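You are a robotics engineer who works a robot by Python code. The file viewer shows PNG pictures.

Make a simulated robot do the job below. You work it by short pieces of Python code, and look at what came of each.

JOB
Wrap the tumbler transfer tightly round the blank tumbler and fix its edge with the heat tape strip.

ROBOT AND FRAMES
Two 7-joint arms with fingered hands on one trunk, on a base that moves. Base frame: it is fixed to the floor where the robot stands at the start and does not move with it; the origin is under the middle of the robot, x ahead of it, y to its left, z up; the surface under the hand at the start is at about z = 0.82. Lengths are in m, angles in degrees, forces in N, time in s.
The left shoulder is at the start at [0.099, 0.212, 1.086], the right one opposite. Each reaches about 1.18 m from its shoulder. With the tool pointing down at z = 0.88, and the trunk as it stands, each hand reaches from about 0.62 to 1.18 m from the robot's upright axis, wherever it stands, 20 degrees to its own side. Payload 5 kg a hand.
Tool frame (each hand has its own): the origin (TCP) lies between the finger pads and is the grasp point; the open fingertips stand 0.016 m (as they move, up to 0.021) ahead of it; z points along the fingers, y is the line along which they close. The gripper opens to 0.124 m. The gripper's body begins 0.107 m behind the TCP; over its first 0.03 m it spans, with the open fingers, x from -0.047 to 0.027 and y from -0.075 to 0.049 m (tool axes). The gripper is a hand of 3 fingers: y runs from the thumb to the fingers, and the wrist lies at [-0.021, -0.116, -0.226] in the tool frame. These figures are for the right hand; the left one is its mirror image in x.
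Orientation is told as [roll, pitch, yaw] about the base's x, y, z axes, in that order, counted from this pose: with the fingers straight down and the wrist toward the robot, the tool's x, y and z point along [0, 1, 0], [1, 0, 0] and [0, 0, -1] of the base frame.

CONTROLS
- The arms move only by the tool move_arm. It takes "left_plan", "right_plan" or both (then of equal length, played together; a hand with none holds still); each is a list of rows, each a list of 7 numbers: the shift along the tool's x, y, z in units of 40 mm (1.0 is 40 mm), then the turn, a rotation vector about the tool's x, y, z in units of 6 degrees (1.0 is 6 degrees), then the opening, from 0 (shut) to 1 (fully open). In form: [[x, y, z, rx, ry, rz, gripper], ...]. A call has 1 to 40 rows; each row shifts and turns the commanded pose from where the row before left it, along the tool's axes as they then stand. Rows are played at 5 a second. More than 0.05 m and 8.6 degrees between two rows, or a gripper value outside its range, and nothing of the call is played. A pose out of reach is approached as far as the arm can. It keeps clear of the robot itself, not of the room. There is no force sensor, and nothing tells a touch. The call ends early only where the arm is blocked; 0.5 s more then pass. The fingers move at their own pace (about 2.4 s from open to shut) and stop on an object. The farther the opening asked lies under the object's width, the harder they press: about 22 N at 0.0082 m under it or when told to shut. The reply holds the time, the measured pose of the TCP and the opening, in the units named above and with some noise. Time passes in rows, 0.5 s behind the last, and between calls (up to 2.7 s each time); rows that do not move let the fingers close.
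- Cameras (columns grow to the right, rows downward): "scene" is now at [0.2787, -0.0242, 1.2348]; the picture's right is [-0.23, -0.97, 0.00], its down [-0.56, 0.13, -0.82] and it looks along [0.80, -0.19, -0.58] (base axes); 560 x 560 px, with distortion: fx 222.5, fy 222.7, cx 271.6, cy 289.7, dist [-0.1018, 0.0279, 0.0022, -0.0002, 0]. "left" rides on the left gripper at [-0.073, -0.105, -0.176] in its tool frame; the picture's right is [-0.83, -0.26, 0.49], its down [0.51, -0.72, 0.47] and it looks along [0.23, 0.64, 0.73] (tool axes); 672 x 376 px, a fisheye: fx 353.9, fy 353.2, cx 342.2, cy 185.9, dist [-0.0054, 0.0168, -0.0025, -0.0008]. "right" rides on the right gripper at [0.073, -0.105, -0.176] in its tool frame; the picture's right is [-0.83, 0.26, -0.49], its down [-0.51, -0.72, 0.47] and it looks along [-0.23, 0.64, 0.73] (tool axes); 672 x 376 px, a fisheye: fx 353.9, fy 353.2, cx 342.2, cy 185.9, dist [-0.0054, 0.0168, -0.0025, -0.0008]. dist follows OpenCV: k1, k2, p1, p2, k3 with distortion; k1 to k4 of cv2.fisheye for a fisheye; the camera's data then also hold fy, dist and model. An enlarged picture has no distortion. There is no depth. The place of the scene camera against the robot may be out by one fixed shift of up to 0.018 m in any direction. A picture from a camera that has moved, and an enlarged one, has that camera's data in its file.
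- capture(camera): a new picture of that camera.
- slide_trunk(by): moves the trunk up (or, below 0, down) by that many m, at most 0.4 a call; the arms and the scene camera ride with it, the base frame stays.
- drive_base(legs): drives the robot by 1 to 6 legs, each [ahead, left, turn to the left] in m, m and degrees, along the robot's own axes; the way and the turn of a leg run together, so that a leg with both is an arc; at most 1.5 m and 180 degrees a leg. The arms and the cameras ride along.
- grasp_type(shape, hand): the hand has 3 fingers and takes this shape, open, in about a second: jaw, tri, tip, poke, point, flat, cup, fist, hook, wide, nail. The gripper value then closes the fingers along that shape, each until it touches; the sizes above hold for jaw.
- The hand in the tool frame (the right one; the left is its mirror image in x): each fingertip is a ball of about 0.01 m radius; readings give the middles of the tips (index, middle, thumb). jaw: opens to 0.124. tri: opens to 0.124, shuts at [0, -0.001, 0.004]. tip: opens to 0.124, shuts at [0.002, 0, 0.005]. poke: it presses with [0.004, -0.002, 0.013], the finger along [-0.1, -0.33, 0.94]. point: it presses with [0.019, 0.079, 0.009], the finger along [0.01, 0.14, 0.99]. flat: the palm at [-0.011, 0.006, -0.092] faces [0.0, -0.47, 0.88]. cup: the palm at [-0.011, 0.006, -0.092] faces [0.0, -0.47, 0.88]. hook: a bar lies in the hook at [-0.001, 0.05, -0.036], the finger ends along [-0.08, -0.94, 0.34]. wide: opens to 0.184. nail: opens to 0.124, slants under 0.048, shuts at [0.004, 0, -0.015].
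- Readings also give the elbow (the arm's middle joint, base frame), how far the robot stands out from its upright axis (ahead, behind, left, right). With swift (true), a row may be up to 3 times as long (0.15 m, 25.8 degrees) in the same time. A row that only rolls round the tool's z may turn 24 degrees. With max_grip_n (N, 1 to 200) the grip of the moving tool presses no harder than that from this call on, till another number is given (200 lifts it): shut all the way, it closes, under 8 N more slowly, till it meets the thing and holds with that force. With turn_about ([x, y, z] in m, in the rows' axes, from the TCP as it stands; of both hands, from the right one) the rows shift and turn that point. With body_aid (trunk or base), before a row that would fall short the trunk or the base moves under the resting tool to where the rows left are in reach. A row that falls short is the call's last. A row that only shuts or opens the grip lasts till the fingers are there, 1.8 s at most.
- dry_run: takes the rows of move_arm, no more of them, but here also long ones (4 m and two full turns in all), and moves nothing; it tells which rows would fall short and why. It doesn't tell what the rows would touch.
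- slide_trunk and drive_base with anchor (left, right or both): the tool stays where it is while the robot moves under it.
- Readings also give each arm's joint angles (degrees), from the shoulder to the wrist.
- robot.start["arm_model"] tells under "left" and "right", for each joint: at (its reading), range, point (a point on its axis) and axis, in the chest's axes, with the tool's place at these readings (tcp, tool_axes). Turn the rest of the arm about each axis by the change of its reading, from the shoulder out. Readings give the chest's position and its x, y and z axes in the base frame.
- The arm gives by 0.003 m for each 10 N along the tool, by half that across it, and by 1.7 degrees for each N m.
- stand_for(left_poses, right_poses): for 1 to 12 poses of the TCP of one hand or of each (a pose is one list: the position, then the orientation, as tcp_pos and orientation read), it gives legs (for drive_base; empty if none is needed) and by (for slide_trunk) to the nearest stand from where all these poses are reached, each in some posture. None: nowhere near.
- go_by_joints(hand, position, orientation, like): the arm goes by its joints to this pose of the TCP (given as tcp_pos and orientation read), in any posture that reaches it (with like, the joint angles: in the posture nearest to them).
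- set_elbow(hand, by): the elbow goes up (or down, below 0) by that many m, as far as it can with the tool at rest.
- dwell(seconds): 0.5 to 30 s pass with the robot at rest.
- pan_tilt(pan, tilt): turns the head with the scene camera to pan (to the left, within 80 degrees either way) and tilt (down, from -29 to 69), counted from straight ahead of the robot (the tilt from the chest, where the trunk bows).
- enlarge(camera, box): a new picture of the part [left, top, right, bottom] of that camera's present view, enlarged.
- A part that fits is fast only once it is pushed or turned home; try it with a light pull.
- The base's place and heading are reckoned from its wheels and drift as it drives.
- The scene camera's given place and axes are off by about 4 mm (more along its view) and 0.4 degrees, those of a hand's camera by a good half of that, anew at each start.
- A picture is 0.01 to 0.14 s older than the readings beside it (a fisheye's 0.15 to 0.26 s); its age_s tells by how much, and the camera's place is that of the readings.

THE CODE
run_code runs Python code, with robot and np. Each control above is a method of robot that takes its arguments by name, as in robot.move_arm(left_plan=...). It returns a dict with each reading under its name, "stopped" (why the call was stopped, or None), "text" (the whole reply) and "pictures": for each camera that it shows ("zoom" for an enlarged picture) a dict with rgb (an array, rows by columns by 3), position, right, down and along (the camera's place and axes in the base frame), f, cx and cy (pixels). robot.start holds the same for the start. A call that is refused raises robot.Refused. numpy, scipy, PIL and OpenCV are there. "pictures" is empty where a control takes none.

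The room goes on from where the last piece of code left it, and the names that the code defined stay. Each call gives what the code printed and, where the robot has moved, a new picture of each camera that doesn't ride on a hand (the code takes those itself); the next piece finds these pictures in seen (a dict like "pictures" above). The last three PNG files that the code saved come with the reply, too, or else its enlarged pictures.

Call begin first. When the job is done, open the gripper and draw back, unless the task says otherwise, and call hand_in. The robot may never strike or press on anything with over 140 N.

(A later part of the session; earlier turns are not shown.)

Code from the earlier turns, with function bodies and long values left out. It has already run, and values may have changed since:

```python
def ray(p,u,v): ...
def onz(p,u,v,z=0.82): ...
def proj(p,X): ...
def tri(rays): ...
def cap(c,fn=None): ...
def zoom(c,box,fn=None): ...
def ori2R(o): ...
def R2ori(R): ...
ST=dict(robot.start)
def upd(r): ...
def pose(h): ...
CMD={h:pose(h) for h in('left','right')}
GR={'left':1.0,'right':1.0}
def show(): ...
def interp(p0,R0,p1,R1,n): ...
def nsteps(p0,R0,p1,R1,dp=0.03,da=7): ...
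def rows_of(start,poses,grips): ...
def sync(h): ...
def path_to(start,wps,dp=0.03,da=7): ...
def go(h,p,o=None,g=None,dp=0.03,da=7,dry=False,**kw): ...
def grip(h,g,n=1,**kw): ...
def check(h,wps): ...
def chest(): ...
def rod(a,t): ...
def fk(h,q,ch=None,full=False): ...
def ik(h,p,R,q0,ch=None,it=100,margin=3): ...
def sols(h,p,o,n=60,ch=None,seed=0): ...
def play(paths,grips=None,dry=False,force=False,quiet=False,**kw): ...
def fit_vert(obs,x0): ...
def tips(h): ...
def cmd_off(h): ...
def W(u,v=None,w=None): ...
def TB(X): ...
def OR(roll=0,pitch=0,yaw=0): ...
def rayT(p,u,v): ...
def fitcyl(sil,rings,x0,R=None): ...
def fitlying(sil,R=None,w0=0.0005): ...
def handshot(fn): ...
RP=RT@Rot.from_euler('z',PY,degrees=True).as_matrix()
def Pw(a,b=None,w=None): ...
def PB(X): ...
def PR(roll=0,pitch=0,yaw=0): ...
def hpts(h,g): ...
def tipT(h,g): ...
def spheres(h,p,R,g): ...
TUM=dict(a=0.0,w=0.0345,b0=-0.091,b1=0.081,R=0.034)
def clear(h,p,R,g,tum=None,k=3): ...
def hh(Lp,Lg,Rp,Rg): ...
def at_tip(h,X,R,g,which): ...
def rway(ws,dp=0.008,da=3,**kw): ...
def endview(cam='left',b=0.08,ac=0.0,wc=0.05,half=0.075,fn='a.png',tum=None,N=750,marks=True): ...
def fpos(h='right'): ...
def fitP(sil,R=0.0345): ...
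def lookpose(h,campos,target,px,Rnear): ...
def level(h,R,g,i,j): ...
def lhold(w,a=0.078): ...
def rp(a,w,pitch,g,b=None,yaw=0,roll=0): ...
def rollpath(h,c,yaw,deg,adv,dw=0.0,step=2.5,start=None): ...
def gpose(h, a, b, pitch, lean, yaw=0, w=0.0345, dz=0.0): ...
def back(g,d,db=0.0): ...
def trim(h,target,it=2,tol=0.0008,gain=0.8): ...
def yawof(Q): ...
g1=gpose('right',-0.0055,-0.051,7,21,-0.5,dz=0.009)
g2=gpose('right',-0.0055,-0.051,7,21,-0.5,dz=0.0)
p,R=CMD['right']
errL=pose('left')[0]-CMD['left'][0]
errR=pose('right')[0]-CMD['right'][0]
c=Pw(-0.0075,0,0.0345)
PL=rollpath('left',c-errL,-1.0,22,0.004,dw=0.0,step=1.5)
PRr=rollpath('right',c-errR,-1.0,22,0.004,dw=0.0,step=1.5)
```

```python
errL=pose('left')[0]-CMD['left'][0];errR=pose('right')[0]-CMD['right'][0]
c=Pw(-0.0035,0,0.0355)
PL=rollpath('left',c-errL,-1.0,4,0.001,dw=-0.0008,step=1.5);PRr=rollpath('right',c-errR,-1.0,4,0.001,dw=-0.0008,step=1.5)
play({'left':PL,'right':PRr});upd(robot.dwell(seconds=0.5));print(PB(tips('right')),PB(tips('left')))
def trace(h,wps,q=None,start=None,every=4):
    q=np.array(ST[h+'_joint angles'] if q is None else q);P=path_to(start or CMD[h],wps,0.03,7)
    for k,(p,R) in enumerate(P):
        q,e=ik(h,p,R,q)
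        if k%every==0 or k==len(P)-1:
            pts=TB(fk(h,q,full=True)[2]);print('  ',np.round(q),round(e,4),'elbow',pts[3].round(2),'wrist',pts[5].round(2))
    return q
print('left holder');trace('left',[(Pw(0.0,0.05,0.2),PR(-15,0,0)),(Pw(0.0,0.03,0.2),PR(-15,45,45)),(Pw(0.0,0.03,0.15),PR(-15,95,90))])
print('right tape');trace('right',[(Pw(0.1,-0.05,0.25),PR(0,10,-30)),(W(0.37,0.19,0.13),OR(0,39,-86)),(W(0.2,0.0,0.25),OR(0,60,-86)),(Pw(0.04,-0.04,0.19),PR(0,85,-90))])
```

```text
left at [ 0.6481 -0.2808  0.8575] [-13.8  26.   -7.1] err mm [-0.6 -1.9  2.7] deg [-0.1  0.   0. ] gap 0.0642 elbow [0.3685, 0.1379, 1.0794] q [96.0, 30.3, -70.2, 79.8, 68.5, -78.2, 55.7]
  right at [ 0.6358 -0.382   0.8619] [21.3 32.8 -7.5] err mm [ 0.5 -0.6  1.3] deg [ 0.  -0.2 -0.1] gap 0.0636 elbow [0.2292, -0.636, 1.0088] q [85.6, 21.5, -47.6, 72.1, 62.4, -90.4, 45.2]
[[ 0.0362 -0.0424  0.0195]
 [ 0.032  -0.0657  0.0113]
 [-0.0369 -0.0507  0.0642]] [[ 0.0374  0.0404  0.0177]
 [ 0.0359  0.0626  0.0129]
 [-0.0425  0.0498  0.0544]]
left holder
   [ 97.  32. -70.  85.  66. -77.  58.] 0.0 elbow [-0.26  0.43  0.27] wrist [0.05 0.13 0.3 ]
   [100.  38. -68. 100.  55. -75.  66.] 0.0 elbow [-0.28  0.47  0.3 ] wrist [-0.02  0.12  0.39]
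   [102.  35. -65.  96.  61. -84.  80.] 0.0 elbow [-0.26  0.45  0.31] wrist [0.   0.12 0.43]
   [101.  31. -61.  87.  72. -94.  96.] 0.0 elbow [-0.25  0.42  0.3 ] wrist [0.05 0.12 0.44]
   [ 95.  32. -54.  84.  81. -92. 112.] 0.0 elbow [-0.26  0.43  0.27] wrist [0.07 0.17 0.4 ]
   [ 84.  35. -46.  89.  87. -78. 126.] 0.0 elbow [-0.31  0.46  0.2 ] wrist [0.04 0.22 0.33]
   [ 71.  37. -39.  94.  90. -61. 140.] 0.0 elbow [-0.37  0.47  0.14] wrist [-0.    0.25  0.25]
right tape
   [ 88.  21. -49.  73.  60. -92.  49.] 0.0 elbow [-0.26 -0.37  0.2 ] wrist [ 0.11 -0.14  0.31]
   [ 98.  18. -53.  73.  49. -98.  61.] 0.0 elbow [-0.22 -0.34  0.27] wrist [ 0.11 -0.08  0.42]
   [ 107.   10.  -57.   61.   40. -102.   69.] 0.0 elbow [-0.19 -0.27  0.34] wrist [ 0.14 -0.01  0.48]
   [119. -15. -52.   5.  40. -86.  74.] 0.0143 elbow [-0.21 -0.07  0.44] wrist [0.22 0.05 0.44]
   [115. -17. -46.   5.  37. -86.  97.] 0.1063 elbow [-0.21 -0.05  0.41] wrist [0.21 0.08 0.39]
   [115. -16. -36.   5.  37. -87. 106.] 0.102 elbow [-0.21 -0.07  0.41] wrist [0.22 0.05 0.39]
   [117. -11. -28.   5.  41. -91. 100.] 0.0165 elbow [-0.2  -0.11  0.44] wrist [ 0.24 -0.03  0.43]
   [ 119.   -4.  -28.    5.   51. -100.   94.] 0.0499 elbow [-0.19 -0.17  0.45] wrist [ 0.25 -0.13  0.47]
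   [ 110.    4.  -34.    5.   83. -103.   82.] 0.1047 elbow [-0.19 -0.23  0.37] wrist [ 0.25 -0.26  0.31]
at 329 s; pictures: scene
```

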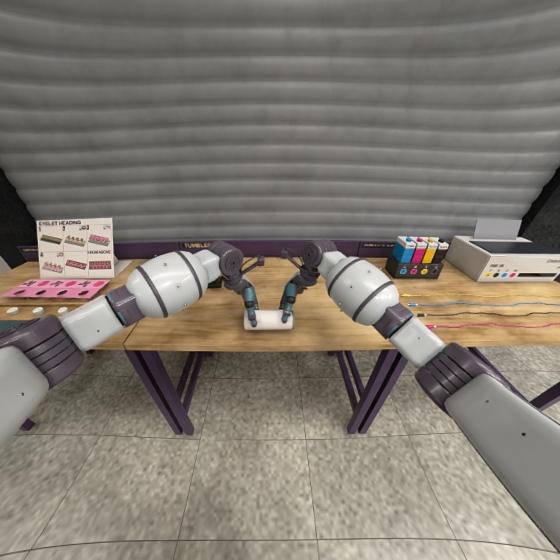

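```python
def release(h,g=0.64,d=0.005):
    p,R=CMD[h];play({h:[(p-R[:,1]*d*0.5+[0,0,0.001],R),(p-R[:,1]*d+[0,0,0.002],R),(p-R[:,1]*d+[0,0,0.002],R)]},{h:g},quiet=True)
release('right',0.66,0.004);print(PB(tips('right')))
p,R=CMD['right'];go('right',p-R[:,2]*0.06+RP@[0,-0.02,0],R,dp=0.008)
zS=zoom('scene',[235,285,305,355],'b.png')
pv=lookpose('right',Pw(0.045,-0.27,0.20),Pw(0.0,-0.08,0.025),(190,230),PR(50,4,26))
print(PB(pv[0]),R2ori(RP.T@pv[1]),clear('right',*pv,0.66))
play({'right':path_to(CMD['right'],[(Pw(0.05,-0.15,0.09),PR(40,15,15)),pv],dp=0.015,da=5)});upd(robot.dwell(seconds=0.5))
TUM['a']=-0.003
z=endview('right',b=-0.085,tum=-0.003,ac=0.005,wc=0.04,half=0.06,marks=False);pR=cap('right','c.png')
```

```text
[[ 0.0434 -0.0416  0.0171]
 [ 0.0361 -0.0645  0.0102]
 [-0.0443 -0.0502  0.0724]]
  right at [ 0.6563 -0.4261  0.9123] [21.2 33.1 -7.3] err mm [-0.7  0.2  0.6] deg [-0.   0.1  0.1] gap 0.0821 elbow [0.2446, -0.6459, 1.0399] q [90.6, 22.4, -46.6, 67.4, 65.3, -93.4, 41.4]
[ 0.0599 -0.1747  0.006 ] [44.795  12.2871 32.5836] ([('itip', 78.9), ('i2', 80.6), ('i2', 82.3)], [('mtip', -28.7), ('m2', -27.1), ('m2', -25.5)])
  right at [ 0.6791 -0.5087  0.8465] [44.4  8.7 25.9] err mm [ 2.6  1.6 20.5] deg [ 1.2 -3.4  0.4] gap 0.0806 elbow [0.2394, -0.6323, 1.0227] q [87.2, 19.8, -32.0, 39.1, 85.6, -84.1, -16.0]
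at 336 s; pictures: scene, b.png, a.png, c.png
```

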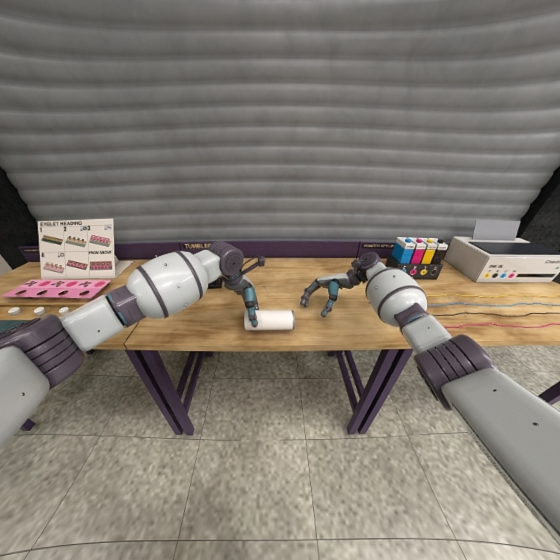

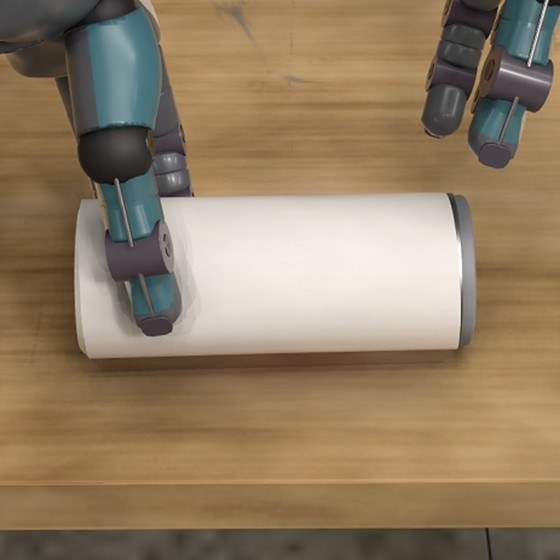

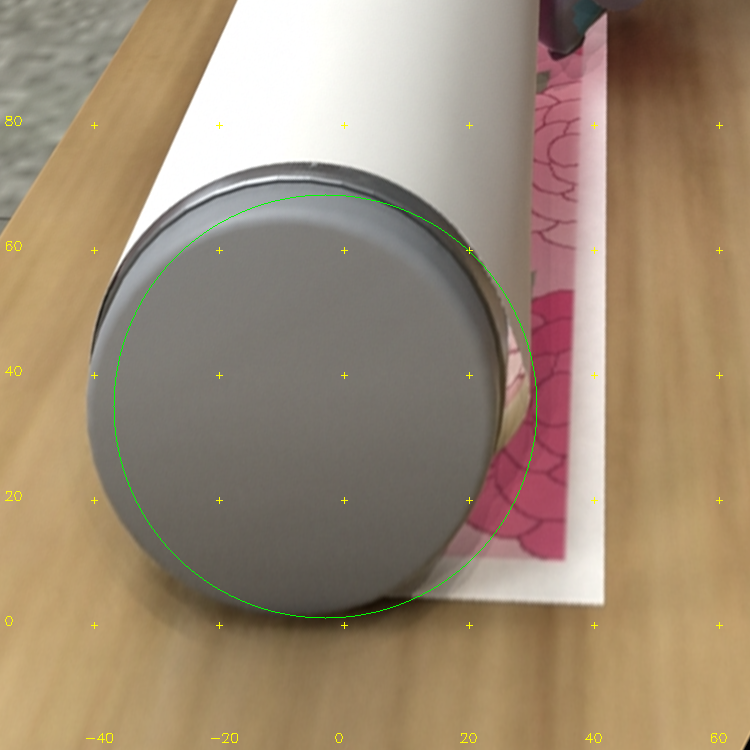

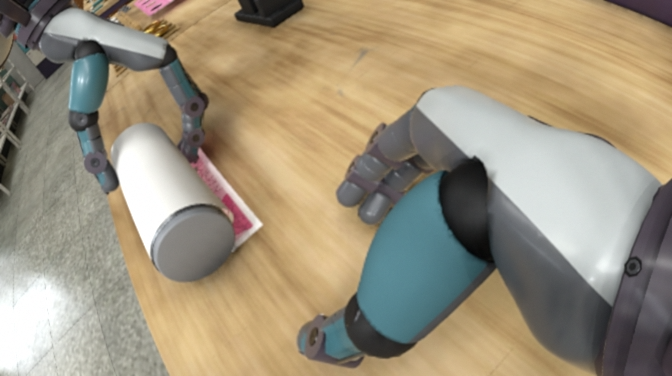

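```python
go('right',CMD['right'][0]+[0,0,0.05],None,dp=0.015)
_play=play
def play(paths,grips=None,floor=-3.5,**kw):
    for h,P in paths.items():
        g=(grips or {}).get(h,GR[h]);g=g if np.isscalar(g) else g[-1]
        g=g if g>0.01 else ST[h+'_finger_gap']/0.124+0.02
        m=min(clear(h,p,R,g,k=1)[1][0][1] for p,R in P)
        if m<floor: raise RuntimeError('not played: %s hand would be %.1f mm in the table'%(h,m))
    return _play(paths,grips,**kw)
upd(robot.dwell(seconds=0.5));print(PB(tips('right')),PB(tips('left')),ST['right_fingertips'])
z=endview('right',b=-0.083,tum=-0.005,ac=0.005,wc=0.04,half=0.06,marks=False);pR=cap('right','c.png')
zS=zoom('scene',[235,285,305,355],'b.png')
```

```text
right at [ 0.6788 -0.5114  0.8771] [44.6 12.1 25.9] err mm [ 2.3 -1.1  1.1] deg [-0.1 -0.3  0.4] gap 0.0857 elbow [0.2438, -0.6415, 1.0354] q [89.0, 21.2, -34.1, 42.1, 85.9, -87.0, -10.4]
[[ 0.0996 -0.1395  0.0488]
 [ 0.105  -0.1552  0.0323]
 [ 0.0171 -0.2006  0.0657]] [[ 0.04    0.0406  0.017 ]
 [ 0.0384  0.0629  0.0121]
 [-0.0391  0.0488  0.0539]] [[0.009, 0.0512, 0.005], [-0.0144, 0.0509, 0.0058], [0.0004, -0.0525, 0.0045]]
at 338 s; pictures: scene, a.png, c.png, b.png
```

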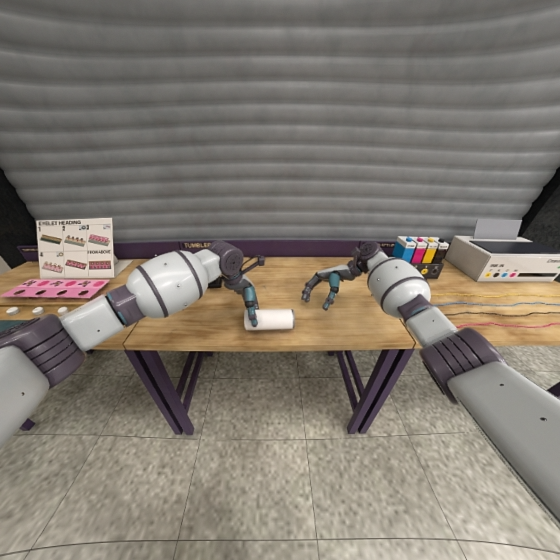

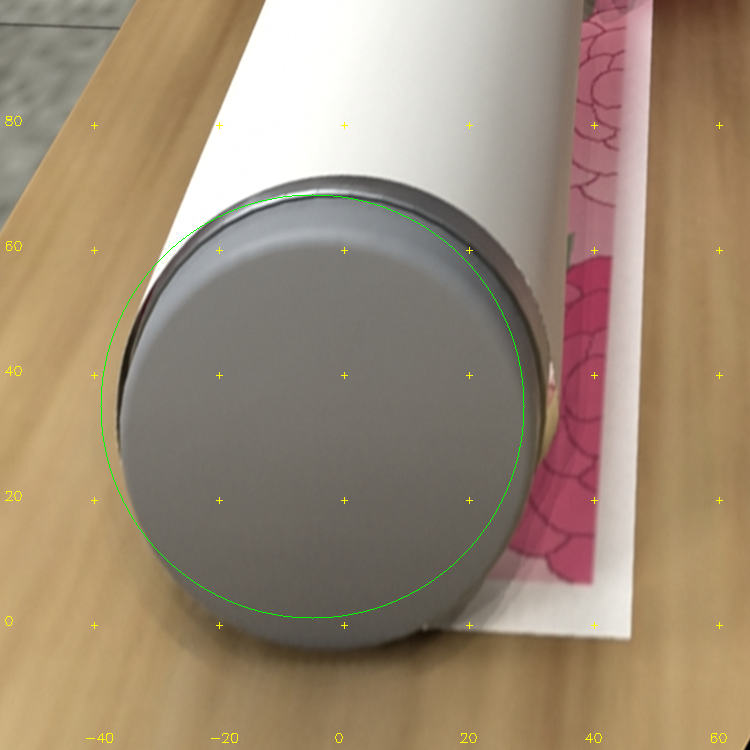

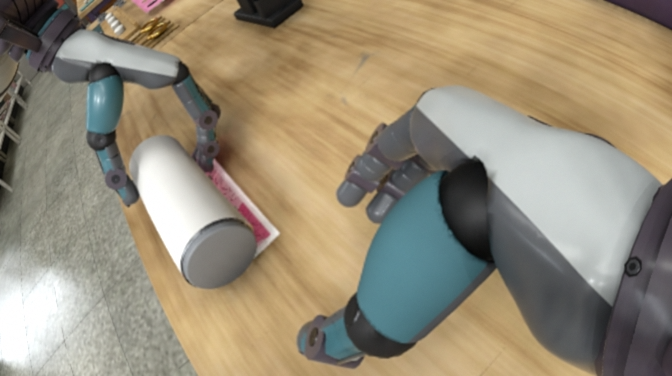

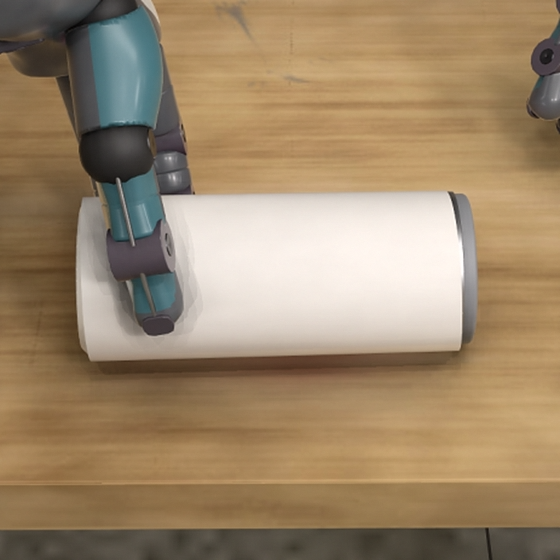

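```python
print(fitP([(zS,85,198),(zS,448,192),(zS,92,360),(zS,458,350)]))
TUM.update(a=-0.001,w=0.035)
g3=gpose('right',-0.0012,-0.010,-35,10,-1.0,w=0.035,dz=0.008)
print(PB(g3[0]+tipT('right',0.55)@g3[1].T),PB(g3[0]+tipT('right',0.62)@g3[1].T),clear('right',*g3,0.62),hh(pose('left'),0.55,g3,0.62))
wpr=[(Pw(0.01,-0.13,0.115),PR(25,-15,8)),back(g3,0.075,-0.02),back(g3,0.03)]
P=path_to(CMD['right'],wpr,dp=0.015,da=4)
print([hh(pose('left'),0.55,x,0.66)[2] for x in P]);print([clear('right',*x,0.66,k=1)[0][0][1] for x in P]);print([clear('right',*x,0.66,k=1)[1][0][1] for x in P])
```

```text
{'a': 0.0007, 'yaw': -0.98, 'res': array([1. , 0.3, 0.9, 0.3])}
[[ 0.0294 -0.0019  0.067 ]
 [ 0.0313 -0.0257  0.0641]
 [-0.0419 -0.0088  0.0174]] [[ 0.0329 -0.0019  0.0696]
 [ 0.0351 -0.0257  0.0667]
 [-0.0456 -0.0088  0.015 ]] ([('mtip', 4.0), ('itip', 4.4), ('ttip', 4.9)], [('ttip', 5.0), ('t2', 7.3), ('t2', 9.7)]) ('i0', 'itip', 47)
[165, 163, 161, 160, 159, 158, 157, 155, 153, 149, 140, 126, 113, 101, 90, 80, 72, 66, 63, 62, 61, 56, 51]
[68.3, 65.8, 63.8, 62.3, 61.2, 60.8, 61.0, 57.1, 53.9, 51.5, 49.8, 42.4, 37.5, 36.0, 38.2, 41.5, 45.2, 48.5, 49.8, 40.6, 32.0, 24.0, 17.1]
[28.6, 36.2, 43.8, 51.5, 59.4, 67.3, 75.3, 80.4, 83.3, 86.3, 89.3, 86.1, 82.9, 79.7, 76.5, 73.4, 70.2, 67.2, 64.2, 55.0, 46.0, 36.9, 27.8]
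at 338 s; pictures: none, as the robot has not moved
```

```python
g3=gpose('right',-0.0008,-0.006,-35,10,-1.0,w=0.035,dz=0.008)
wpr=[(Pw(0.01,-0.13,0.115),PR(25,-15,8)),back(g3,0.075,-0.02),back(g3,0.03)]
play({'right':path_to(CMD['right'],wpr,dp=0.015,da=4)},{'right':0.63})
go('right',*g3,dp=0.005);trim('right',g3[0]);print(PB(tips('right')))
grip('right',0.0,n=4,max_grip_n=7);upd(robot.dwell(seconds=0.8));print(PB(tips('right')),ST['right_fingertips'],PB(tips('left')))
zS=zoom('scene',[235,285,305,355],'b.png');zR=zoom('right',[170,100,430,376],'c.png');zL=zoom('left',[300,100,580,376],'a.png')
```

```text
right at [ 0.6118 -0.3378  0.8895] [  9.6 -35.2  -7.6] err mm [-0.8 -0.4  0.3] deg [-0.4 -0.2  0.2] gap 0.0779 elbow [0.0525, -0.6013, 0.8263] q [52.9, 20.5, -37.5, 112.4, -8.9, -57.3, 48.3]
  right at [ 0.6307 -0.3336  0.8665] [  9.6 -35.2  -7.6] err mm [0.6 1.  1.5] deg [-0.4 -0.2  0.2] gap 0.0779 elbow [0.0573, -0.5944, 0.8258] q [53.1, 19.5, -38.2, 108.2, -10.3, -53.9, 49.5]
 trim right [ 1.1  1.  -0.9]
[[ 0.0355  0.0048  0.0696]
 [ 0.0375 -0.0192  0.0659]
 [-0.0451 -0.005   0.0122]]
  right at [ 0.6314 -0.3337  0.8645] [  9.7 -35.2  -7.7] err mm [1.1 1.2 0.3] deg [-0.3 -0.2  0.1] gap 0.065 elbow [0.0571, -0.593, 0.8258] q [53.1, 19.4, -38.1, 108.0, -10.4, -53.8, 49.5]
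[[ 0.0285  0.0034  0.0655]
 [ 0.0312 -0.0187  0.063 ]
 [-0.0411 -0.0032  0.0153]] [[0.0082, 0.0406, 0.0042], [-0.0142, 0.0415, 0.0042], [0.0007, -0.0452, 0.0039]] [[ 0.038   0.0391  0.0166]
 [ 0.0364  0.0613  0.0117]
 [-0.0412  0.0473  0.0535]]
at 351 s; pictures: scene, b.png, c.png, a.png
```

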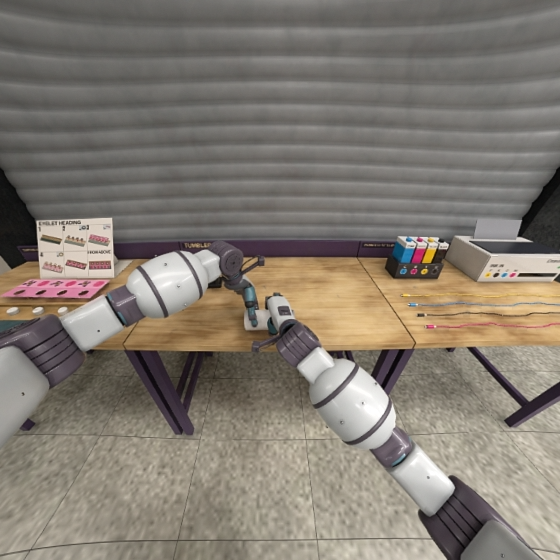

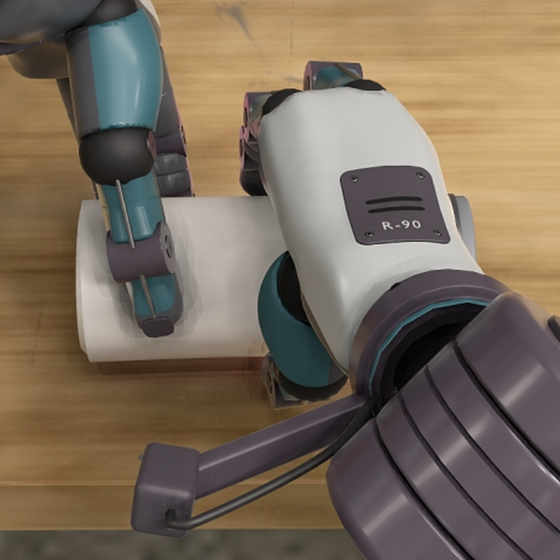

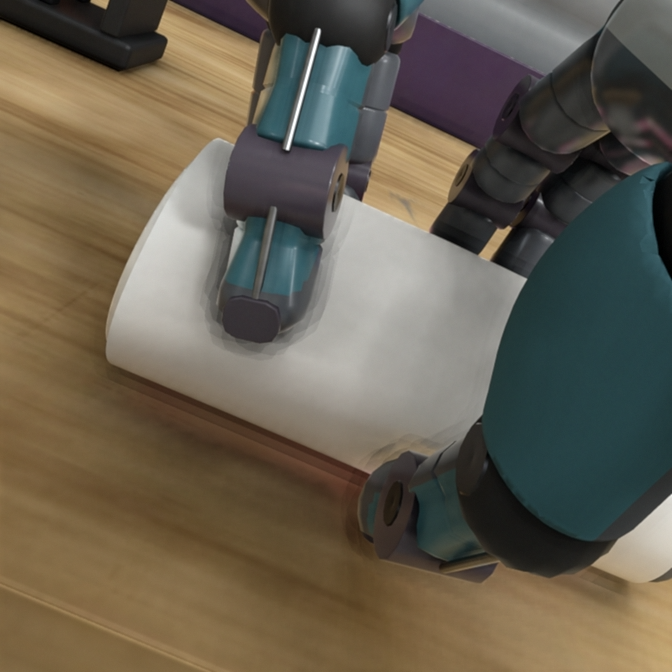

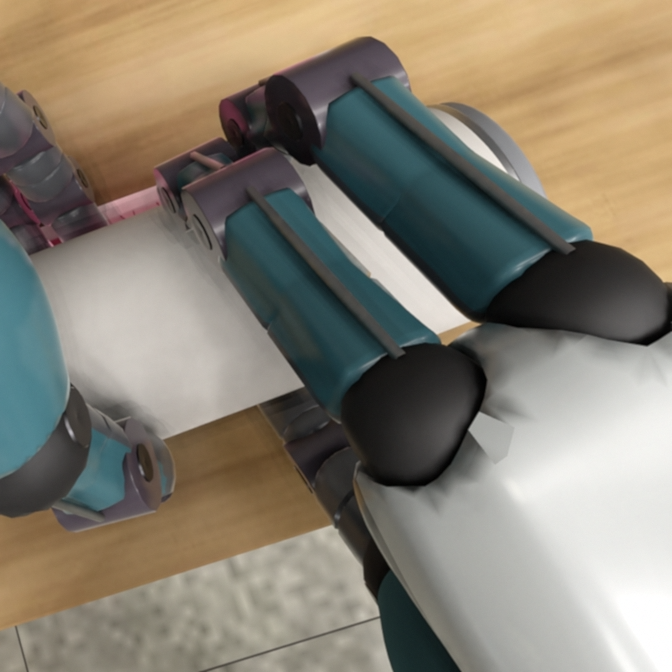

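```python
go('right',CMD['right'][0]+[0,0,-0.0012],None)
p,R=CMD['left']
play({'left':[(p-R[:,1]*0.002+[0,0,0.002],R),(p-R[:,1]*0.004+[0,0,0.003],R),(p-R[:,1]*0.004+[0,0,0.003],R)]},{'left':0.63},floor=-5)
p,R=CMD['left'];go('left',p-R[:,2]*0.06+RP@[0,0.02,0],R,dp=0.008)
pvL=lookpose('left',Pw(0.02,0.26,0.235),Pw(0.0,0.05,0.03),(490,235),PR(-46,4,-26))
print(clear('left',*pvL,0.63))
play({'left':path_to(CMD['left'],[(Pw(0.05,0.16,0.09),PR(-35,12,-15)),pvL],dp=0.015,da=5)});upd(robot.dwell(seconds=0.5))
print(PB(tips('right')))
z=endview('left',b=0.079,tum=0.001,ac=0.005,wc=0.04,half=0.06);zL=zoom('left',[365,120,585,330],'c.png')
```

```text
right at [ 0.6313 -0.334   0.8641] [  9.7 -35.3  -7.7] err mm [1.  0.9 1.1] deg [-0.3 -0.3  0.1] gap 0.0642 elbow [0.0574, -0.594, 0.8257] q [53.0, 19.5, -38.1, 108.0, -10.5, -53.5, 49.5]
  left at [ 0.6451 -0.2806  0.8622] [-13.9  25.7  -6.9] err mm [-0.  -2.1  2.6] deg [-0.2 -0.3  0.3] gap 0.0778 elbow [0.3688, 0.1425, 1.0809] q [96.0, 30.8, -70.1, 81.1, 68.3, -78.7, 56.5]
  left at [ 0.6736 -0.2486  0.9122] [-13.9  25.8  -6.9] err mm [-1.1 -0.9  0.3] deg [-0.2 -0.2  0.3] gap 0.0783 elbow [0.3743, 0.1499, 1.106] q [99.8, 32.0, -68.6, 78.1, 71.9, -81.4, 52.2]
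([('itip', 74.1), ('i2', 76.1), ('i2', 78.3)], [('mtip', 11.2), ('m2', 13.1), ('m2', 15.0)])
  left at [ 0.7145 -0.1694  0.8625] [-42.2   8.5 -35.6] err mm [-1.  -0.6  0.4] deg [-0.1  0.1 -0.2] gap 0.0783 elbow [0.3298, 0.1922, 1.0329] q [86.0, 36.1, -52.4, 62.3, 101.0, -66.8, 0.9]
[[ 0.0267  0.0023  0.0659]
 [ 0.0306 -0.0209  0.0622]
 [-0.0435 -0.0053  0.016 ]]
at 357 s; pictures: scene, a.png, c.png
```

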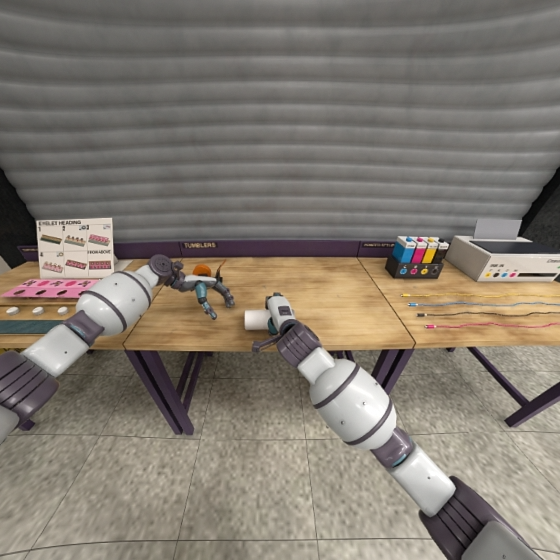

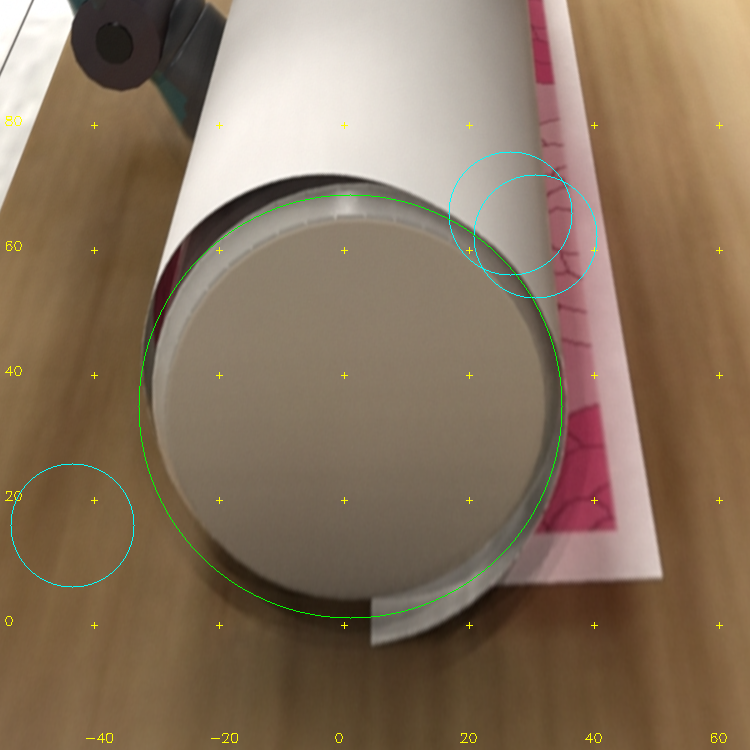

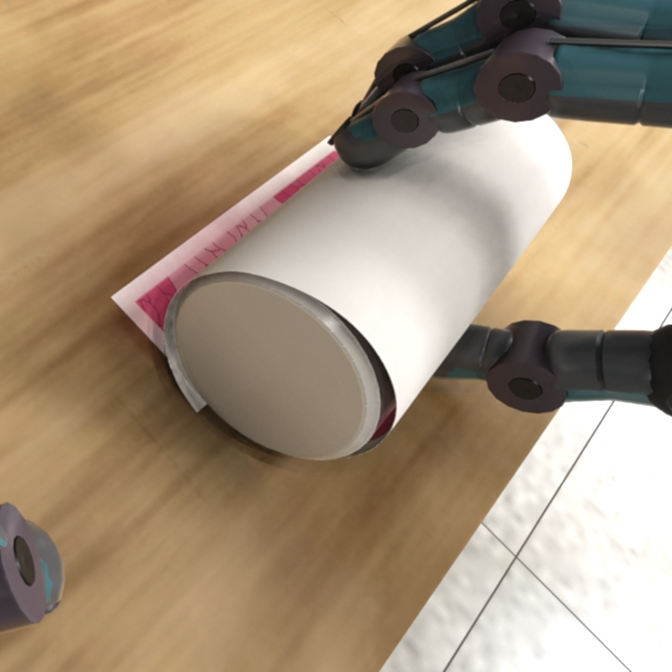

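```python
TUM.update(a=0.001)
RLp=PR(-42,0,-24);gP=1.0
def lpush(a,b=0.058,w=0.036): return at_tip('left',Pw(a,b,w),RLp,gP,'i'),RLp
x=lpush(0.048);print(PB(x[0]+tipT('left',gP)@RLp.T),clear('left',*x,gP),hh(x,gP,pose('right'),0.55))
grip('left',1.0,n=1,quiet=True)
wpl=[lpush(0.09,0.10,0.05),lpush(0.06,0.07,0.04),lpush(0.05)]
P=path_to(CMD['left'],wpl,dp=0.008,da=3);print([clear('left',*x,1,k=1)[0][0][1] for x in P])
```

```text
[[ 0.048   0.058   0.036 ]
 [ 0.0564  0.0739  0.0193]
 [-0.0796  0.1238  0.0317]] ([('itip', 3.0), ('i2', 3.3), ('i2', 3.7)], [('mtip', 9.3), ('m2', 12.0), ('m2', 14.6)]) ('itip', 'itip', 47)
[76.4, 70.7, 65.2, 59.8, 54.5, 49.4, 42.9, 36.7, 30.9, 25.5, 20.3, 15.2, 11.8, 8.4, 5.0]
at 358 s; pictures: scene
```

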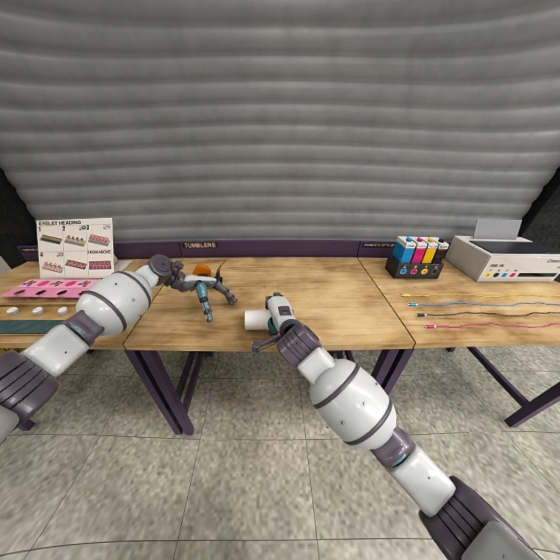

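```python
play({'left':P});trim('left',wpl[-1][0],it=1)
go('right',CMD['right'][0]+[0,0,0.002],None);upd(robot.dwell(seconds=0.5))
zS0=zoom('scene',[235,285,305,355],'a.png');print(PB(tips('right')),PB(tips('left')))
go('left',CMD['left'][0]+RP@[-0.012,0,0],None,dp=0.001);upd(robot.dwell(seconds=0.5))
print(PB(tips('right')),PB(tips('left')),ST['right_orientation'])
zS=zoom('scene',[235,285,305,355],'b.png');zL=zoom('left',[290,120,520,330],'c.png')
```

```text
left at [ 0.6379 -0.2356  0.8539] [-41.8  -0.3 -30.8] err mm [-1.  -2.4  0.7] deg [ 0.  -0.4  0.2] gap 0.1217 elbow [0.2764, 0.2449, 0.9951] q [76.5, 42.2, -52.7, 85.9, 92.0, -48.7, 15.0]
 trim left [-0.5 -0.9  0.8]
  right at [ 0.6283 -0.3355  0.8638] [  9.7 -35.2  -7.6] err mm [-2.  -0.6 -1.2] deg [-0.3 -0.2  0.2] gap 0.0641 elbow [0.0548, -0.5932, 0.824] q [53.0, 19.5, -38.1, 108.2, -10.4, -53.8, 49.4]
[[ 0.0258  0.0013  0.065 ]
 [ 0.0297 -0.0218  0.0613]
 [-0.0446 -0.0062  0.0155]] [[ 0.0491  0.0571  0.037 ]
 [ 0.057   0.0746  0.02  ]
 [-0.0782  0.1224  0.0321]]
  left at [ 0.6275 -0.2324  0.8528] [-41.8  -0.2 -30.8] err mm [-0.1 -2.5  0.3] deg [ 0.1 -0.3  0.2] gap 0.122 elbow [0.2715, 0.2526, 0.9948] q [75.6, 43.3, -52.5, 88.0, 91.5, -48.1, 16.1]
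[[ 0.0249  0.0028  0.0645]
 [ 0.0292 -0.0218  0.0616]
 [-0.0453 -0.0072  0.0159]] [[ 0.0385  0.0576  0.0362]
 [ 0.0461  0.0749  0.019 ]
 [-0.0891  0.1228  0.0311]] [9.7, -35.2, -7.4]
at 367 s; pictures: scene, a.png, b.png, c.png
```

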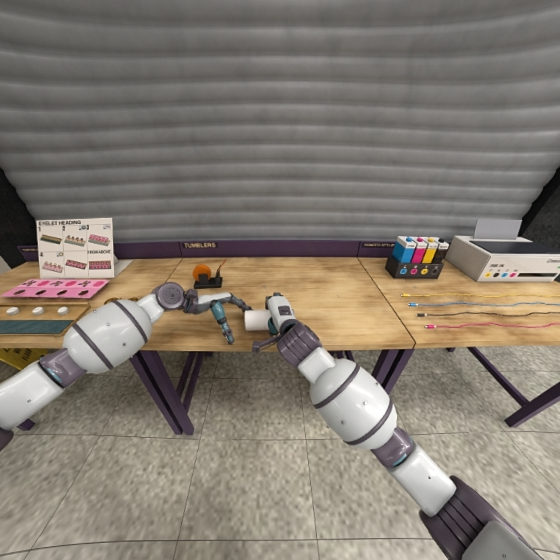

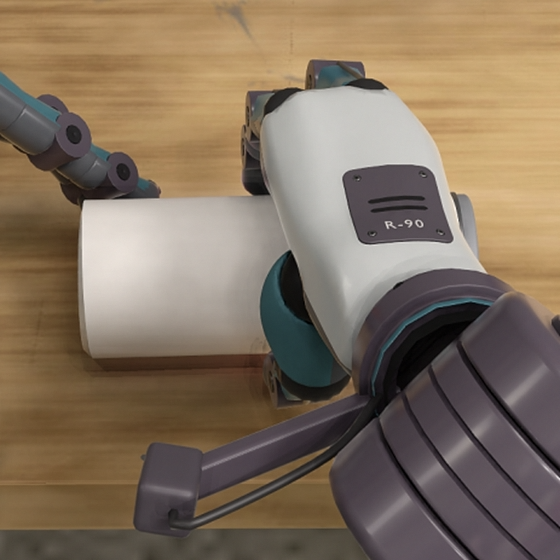

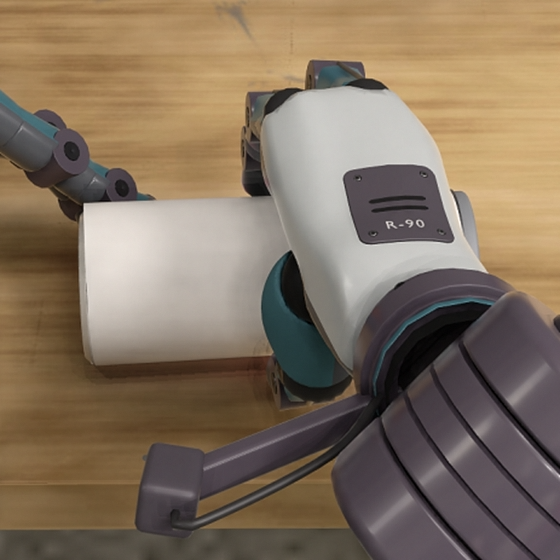

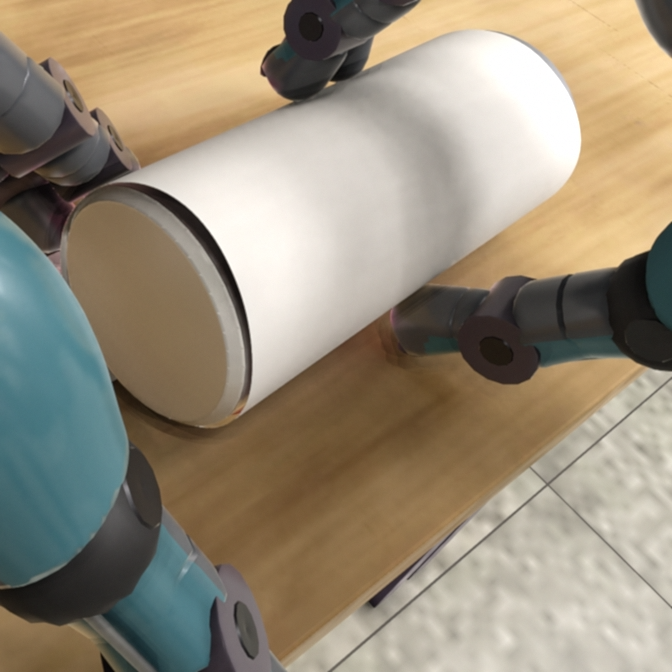

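```python
go('left',CMD['left'][0]+RP@[-0.0025,0,0],None,dp=0.001);upd(robot.dwell(seconds=0.5))
zS=zoom('scene',[235,285,305,355],'b.png')
play({'left':path_to(CMD['left'],[lpush(0.055),lpush(0.07,0.08,0.045),lpush(0.09,0.10,0.05),pvL],dp=0.008,da=3)});upd(robot.dwell(seconds=0.5))
print(PB(tips('right')))
z=endview('left',b=0.079,tum=-0.004,ac=0.005,wc=0.04,half=0.06);zL=zoom('left',[365,120,585,330],'c.png')
```

```text
left at [ 0.6263 -0.232   0.8537] [-41.8  -0.3 -30.7] err mm [ 1.2 -2.4  1.2] deg [ 0.  -0.4  0.3] gap 0.1183 elbow [0.2713, 0.2518, 0.9937] q [75.4, 43.3, -52.5, 88.2, 91.3, -47.9, 16.3]
  left at [ 0.7136 -0.1699  0.8618] [-42.1   8.2 -35.4] err mm [-1.9 -1.1 -0.3] deg [-0.2 -0.2 -0.1] gap 0.1164 elbow [0.3292, 0.1894, 1.0288] q [85.5, 35.9, -51.6, 62.2, 100.2, -66.8, 0.8]
[[ 0.027   0.0024  0.0662]
 [ 0.0291 -0.0212  0.0639]
 [-0.0438 -0.0072  0.0171]]
at 376 s; pictures: scene, b.png, a.png, c.png
```

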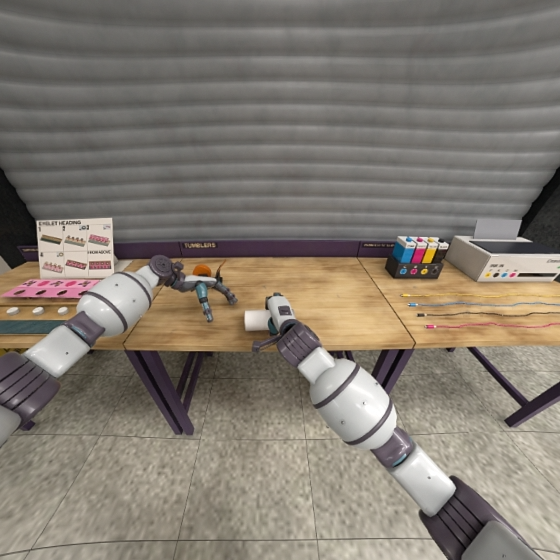

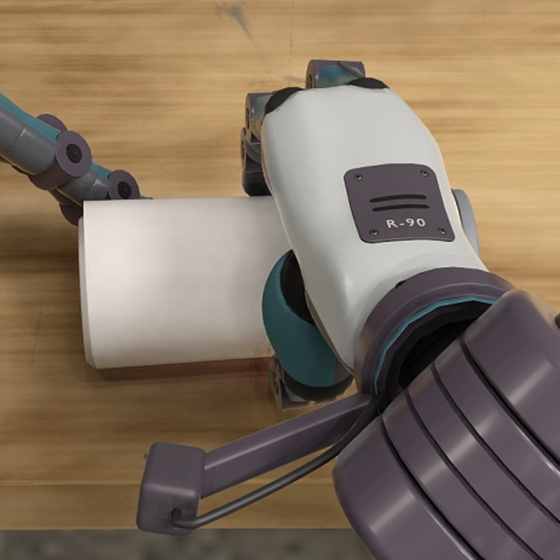

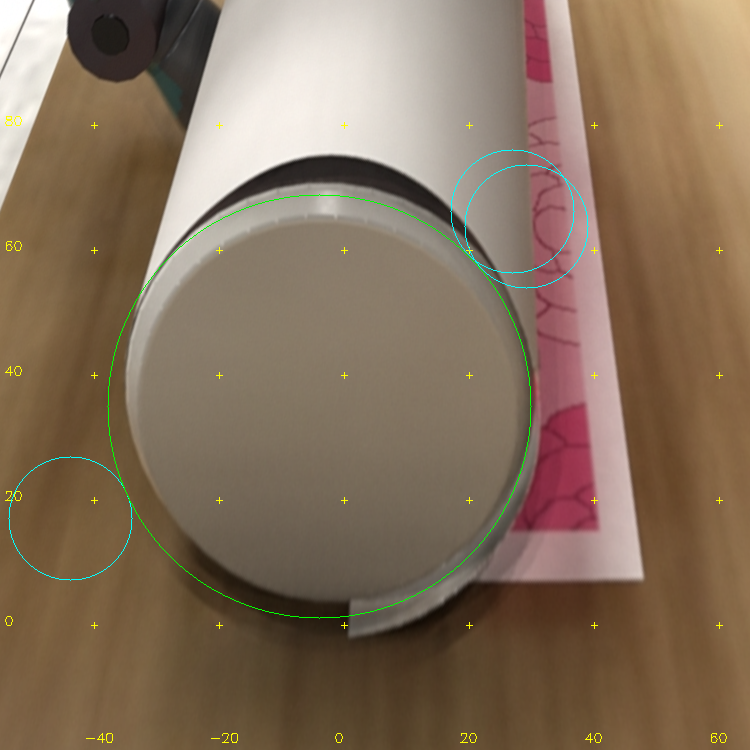

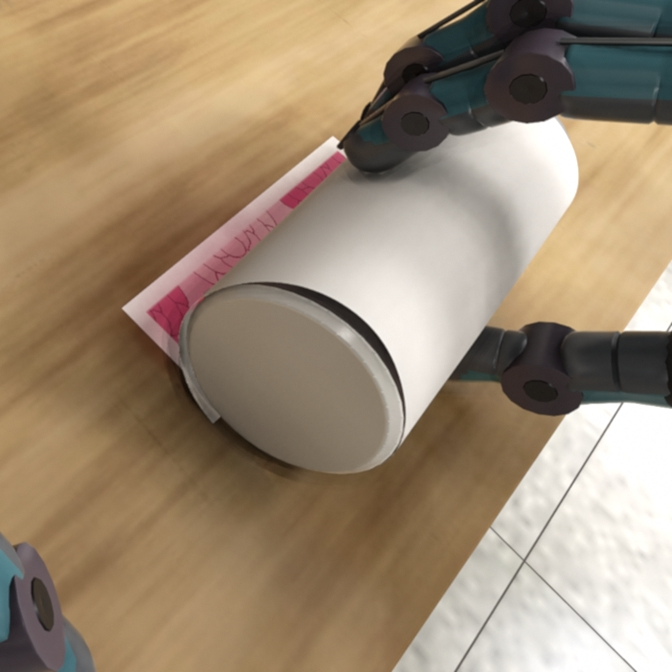

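```python
print(fitP([(zL,406,437),(zL,574,197)]),fitP([(zL,222,290),(zL,345,163)]))
Q=PB([onz(zL,123,308),onz(zL,333,137)]);print(Q,yawof(Q))
def armclear(h,P,q=None):
    q=np.array(ST[h+'_joint angles'] if q is None else q);out=[]
    for p,R in P:
        q,e=ik(h,p,R,q);pts=TB(fk(h,q,full=True)[2]);m=9
        for t,r in((0,.085),(.3,.06),(.5,.085),(.65,.09),(.8,.065),(1,.068)):
            c=pts[3]*(1-t)+pts[5]*t;d=(c[2] if c[0]>0 else np.hypot(c[0],max(0,c[2])))-r;m=min(m,d)
        out.append(round(m*1000))
    return out
errR=pose('right')[0]-CMD['right'][0];print(errR)
P=rollpath('right',Pw(-0.001,-0.006,0.0352)-errR,1.5,32,0.012,dw=-0.001,step=2)
print(armclear('right',P[::3]))
play({'right':P});upd(robot.dwell(seconds=0.5));print(PB(tips('right')))
z=endview('left',b=0.079,tum=0.009,ac=0.01,wc=0.04,half=0.06);zS=zoom('scene',[235,280,305,350],'b.png')
```

```text
{'a': -0.0012, 'yaw': 0.69, 'res': array([-0., -0.])} {'a': -0.0027, 'yaw': 2.73, 'res': array([-0., -0.])}
[[ 0.0485  0.0726  0.    ]
 [ 0.0477 -0.0837  0.    ]] -0.31
[-0.0009 -0.0006  0.0007]
[145, 153, 160, 154, 150, 147]
  right at [ 0.6488 -0.3356  0.8671] [ 8.4 -3.2 -7.2] err mm [-0.1  1.1  0.8] deg [-0.3 -0.1  0.3] gap 0.0637 elbow [0.1707, -0.5764, 0.8934] q [69.0, 14.9, -36.8, 95.8, 19.2, -82.3, 39.5]
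[[ 0.0516  0.0046  0.0458]
 [ 0.0522 -0.0191  0.0432]
 [-0.0347 -0.0043  0.0419]]
at 385 s; pictures: scene, a.png, b.png
```

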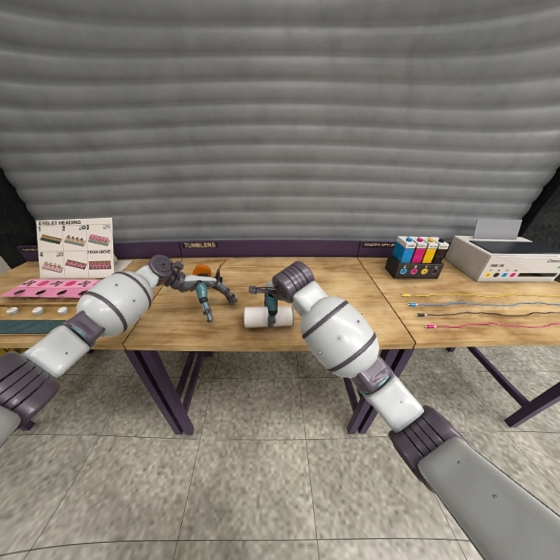

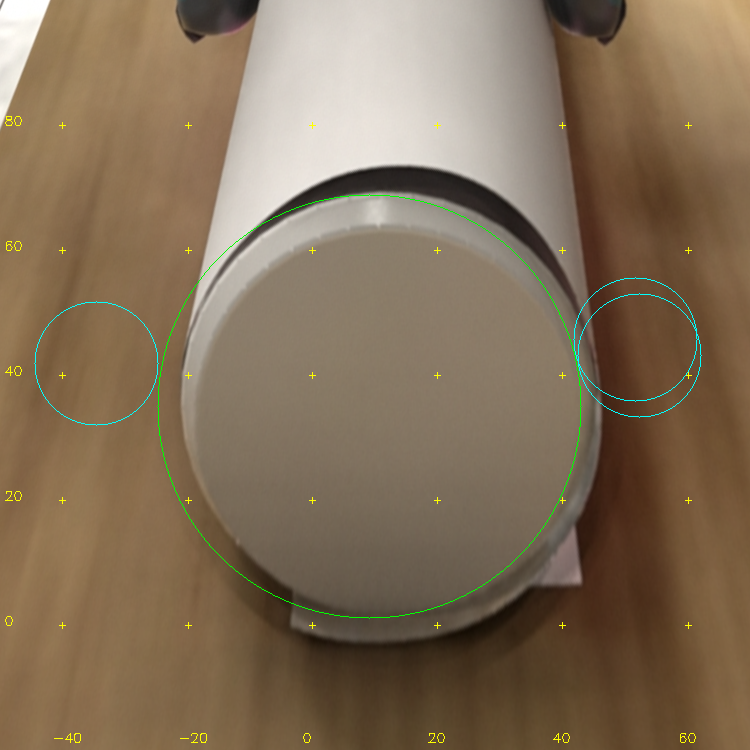

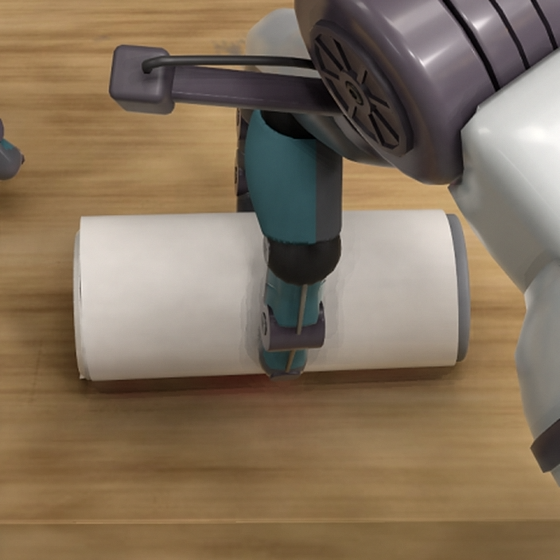

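```python
p0=pose('right')[0].copy();c0=CMD['right']
go('right',c0[0]+c0[1][:,2]*0.005,None,dp=0.001);upd(robot.dwell(seconds=0.5));print(PB(tips('right')),(pose('right')[0]-p0)*1000)
z=endview('left',b=0.079,tum=0.011,ac=0.01,wc=0.04,half=0.06);zS=zoom('scene',[235,280,305,350],'b.png')
```

```text
right at [ 0.6484 -0.3377  0.8649] [ 8.5 -3.4 -7.3] err mm [-0.9 -1.7  3.6] deg [-0.2 -0.4  0.2] gap 0.0641 elbow [0.1688, -0.5748, 0.8923] q [68.7, 15.0, -36.7, 95.8, 19.0, -81.9, 39.5]
[[ 0.0516  0.0026  0.0433]
 [ 0.0522 -0.0211  0.0406]
 [-0.0347 -0.0061  0.0392]] [-0.2 -1.9 -2.6]
at 391 s; pictures: scene, a.png, b.png
```

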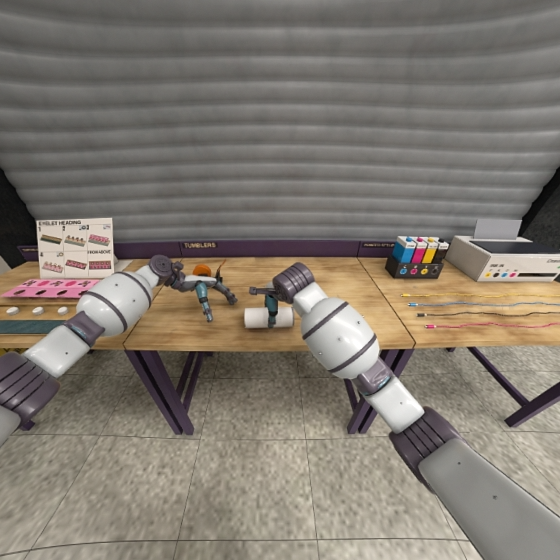

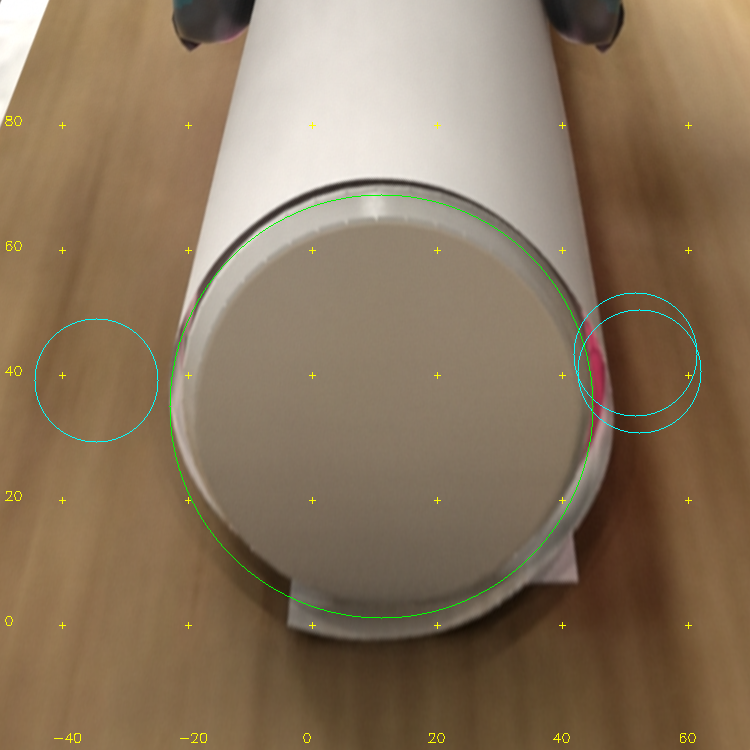

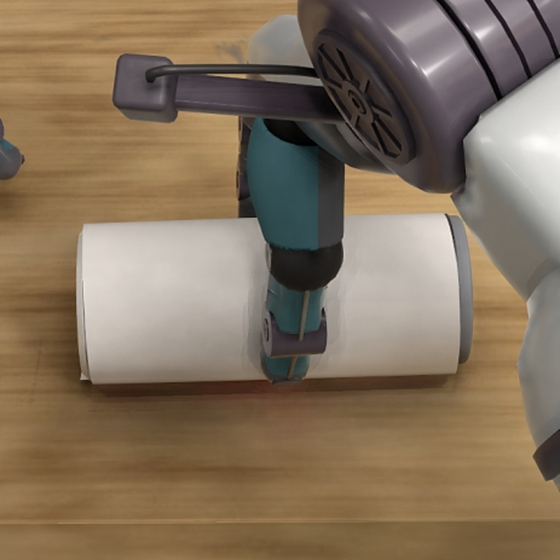

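```python
go('right',CMD['right'][0]+[0,0,0.0055],None,dp=0.002);upd(robot.dwell(seconds=1.0));print(PB(tips('right')))
z=endview('left',b=0.079,tum=0.011,ac=0.01,wc=0.04,half=0.06);zS=zoom('scene',[235,280,305,350],'b.png')
```

```text
right at [ 0.6503 -0.3358  0.8674] [ 8.5 -3.2 -7.2] err mm [1.  0.2 0.6] deg [-0.2 -0.2  0.3] gap 0.0636 elbow [0.1652, -0.5741, 0.8926] q [69.0, 14.8, -36.8, 95.8, 19.0, -82.3, 39.5]
[[ 0.0533  0.0048  0.0461]
 [ 0.0535 -0.0193  0.0422]
 [-0.0329 -0.0041  0.0423]]
at 397 s; pictures: scene, a.png, b.png
```

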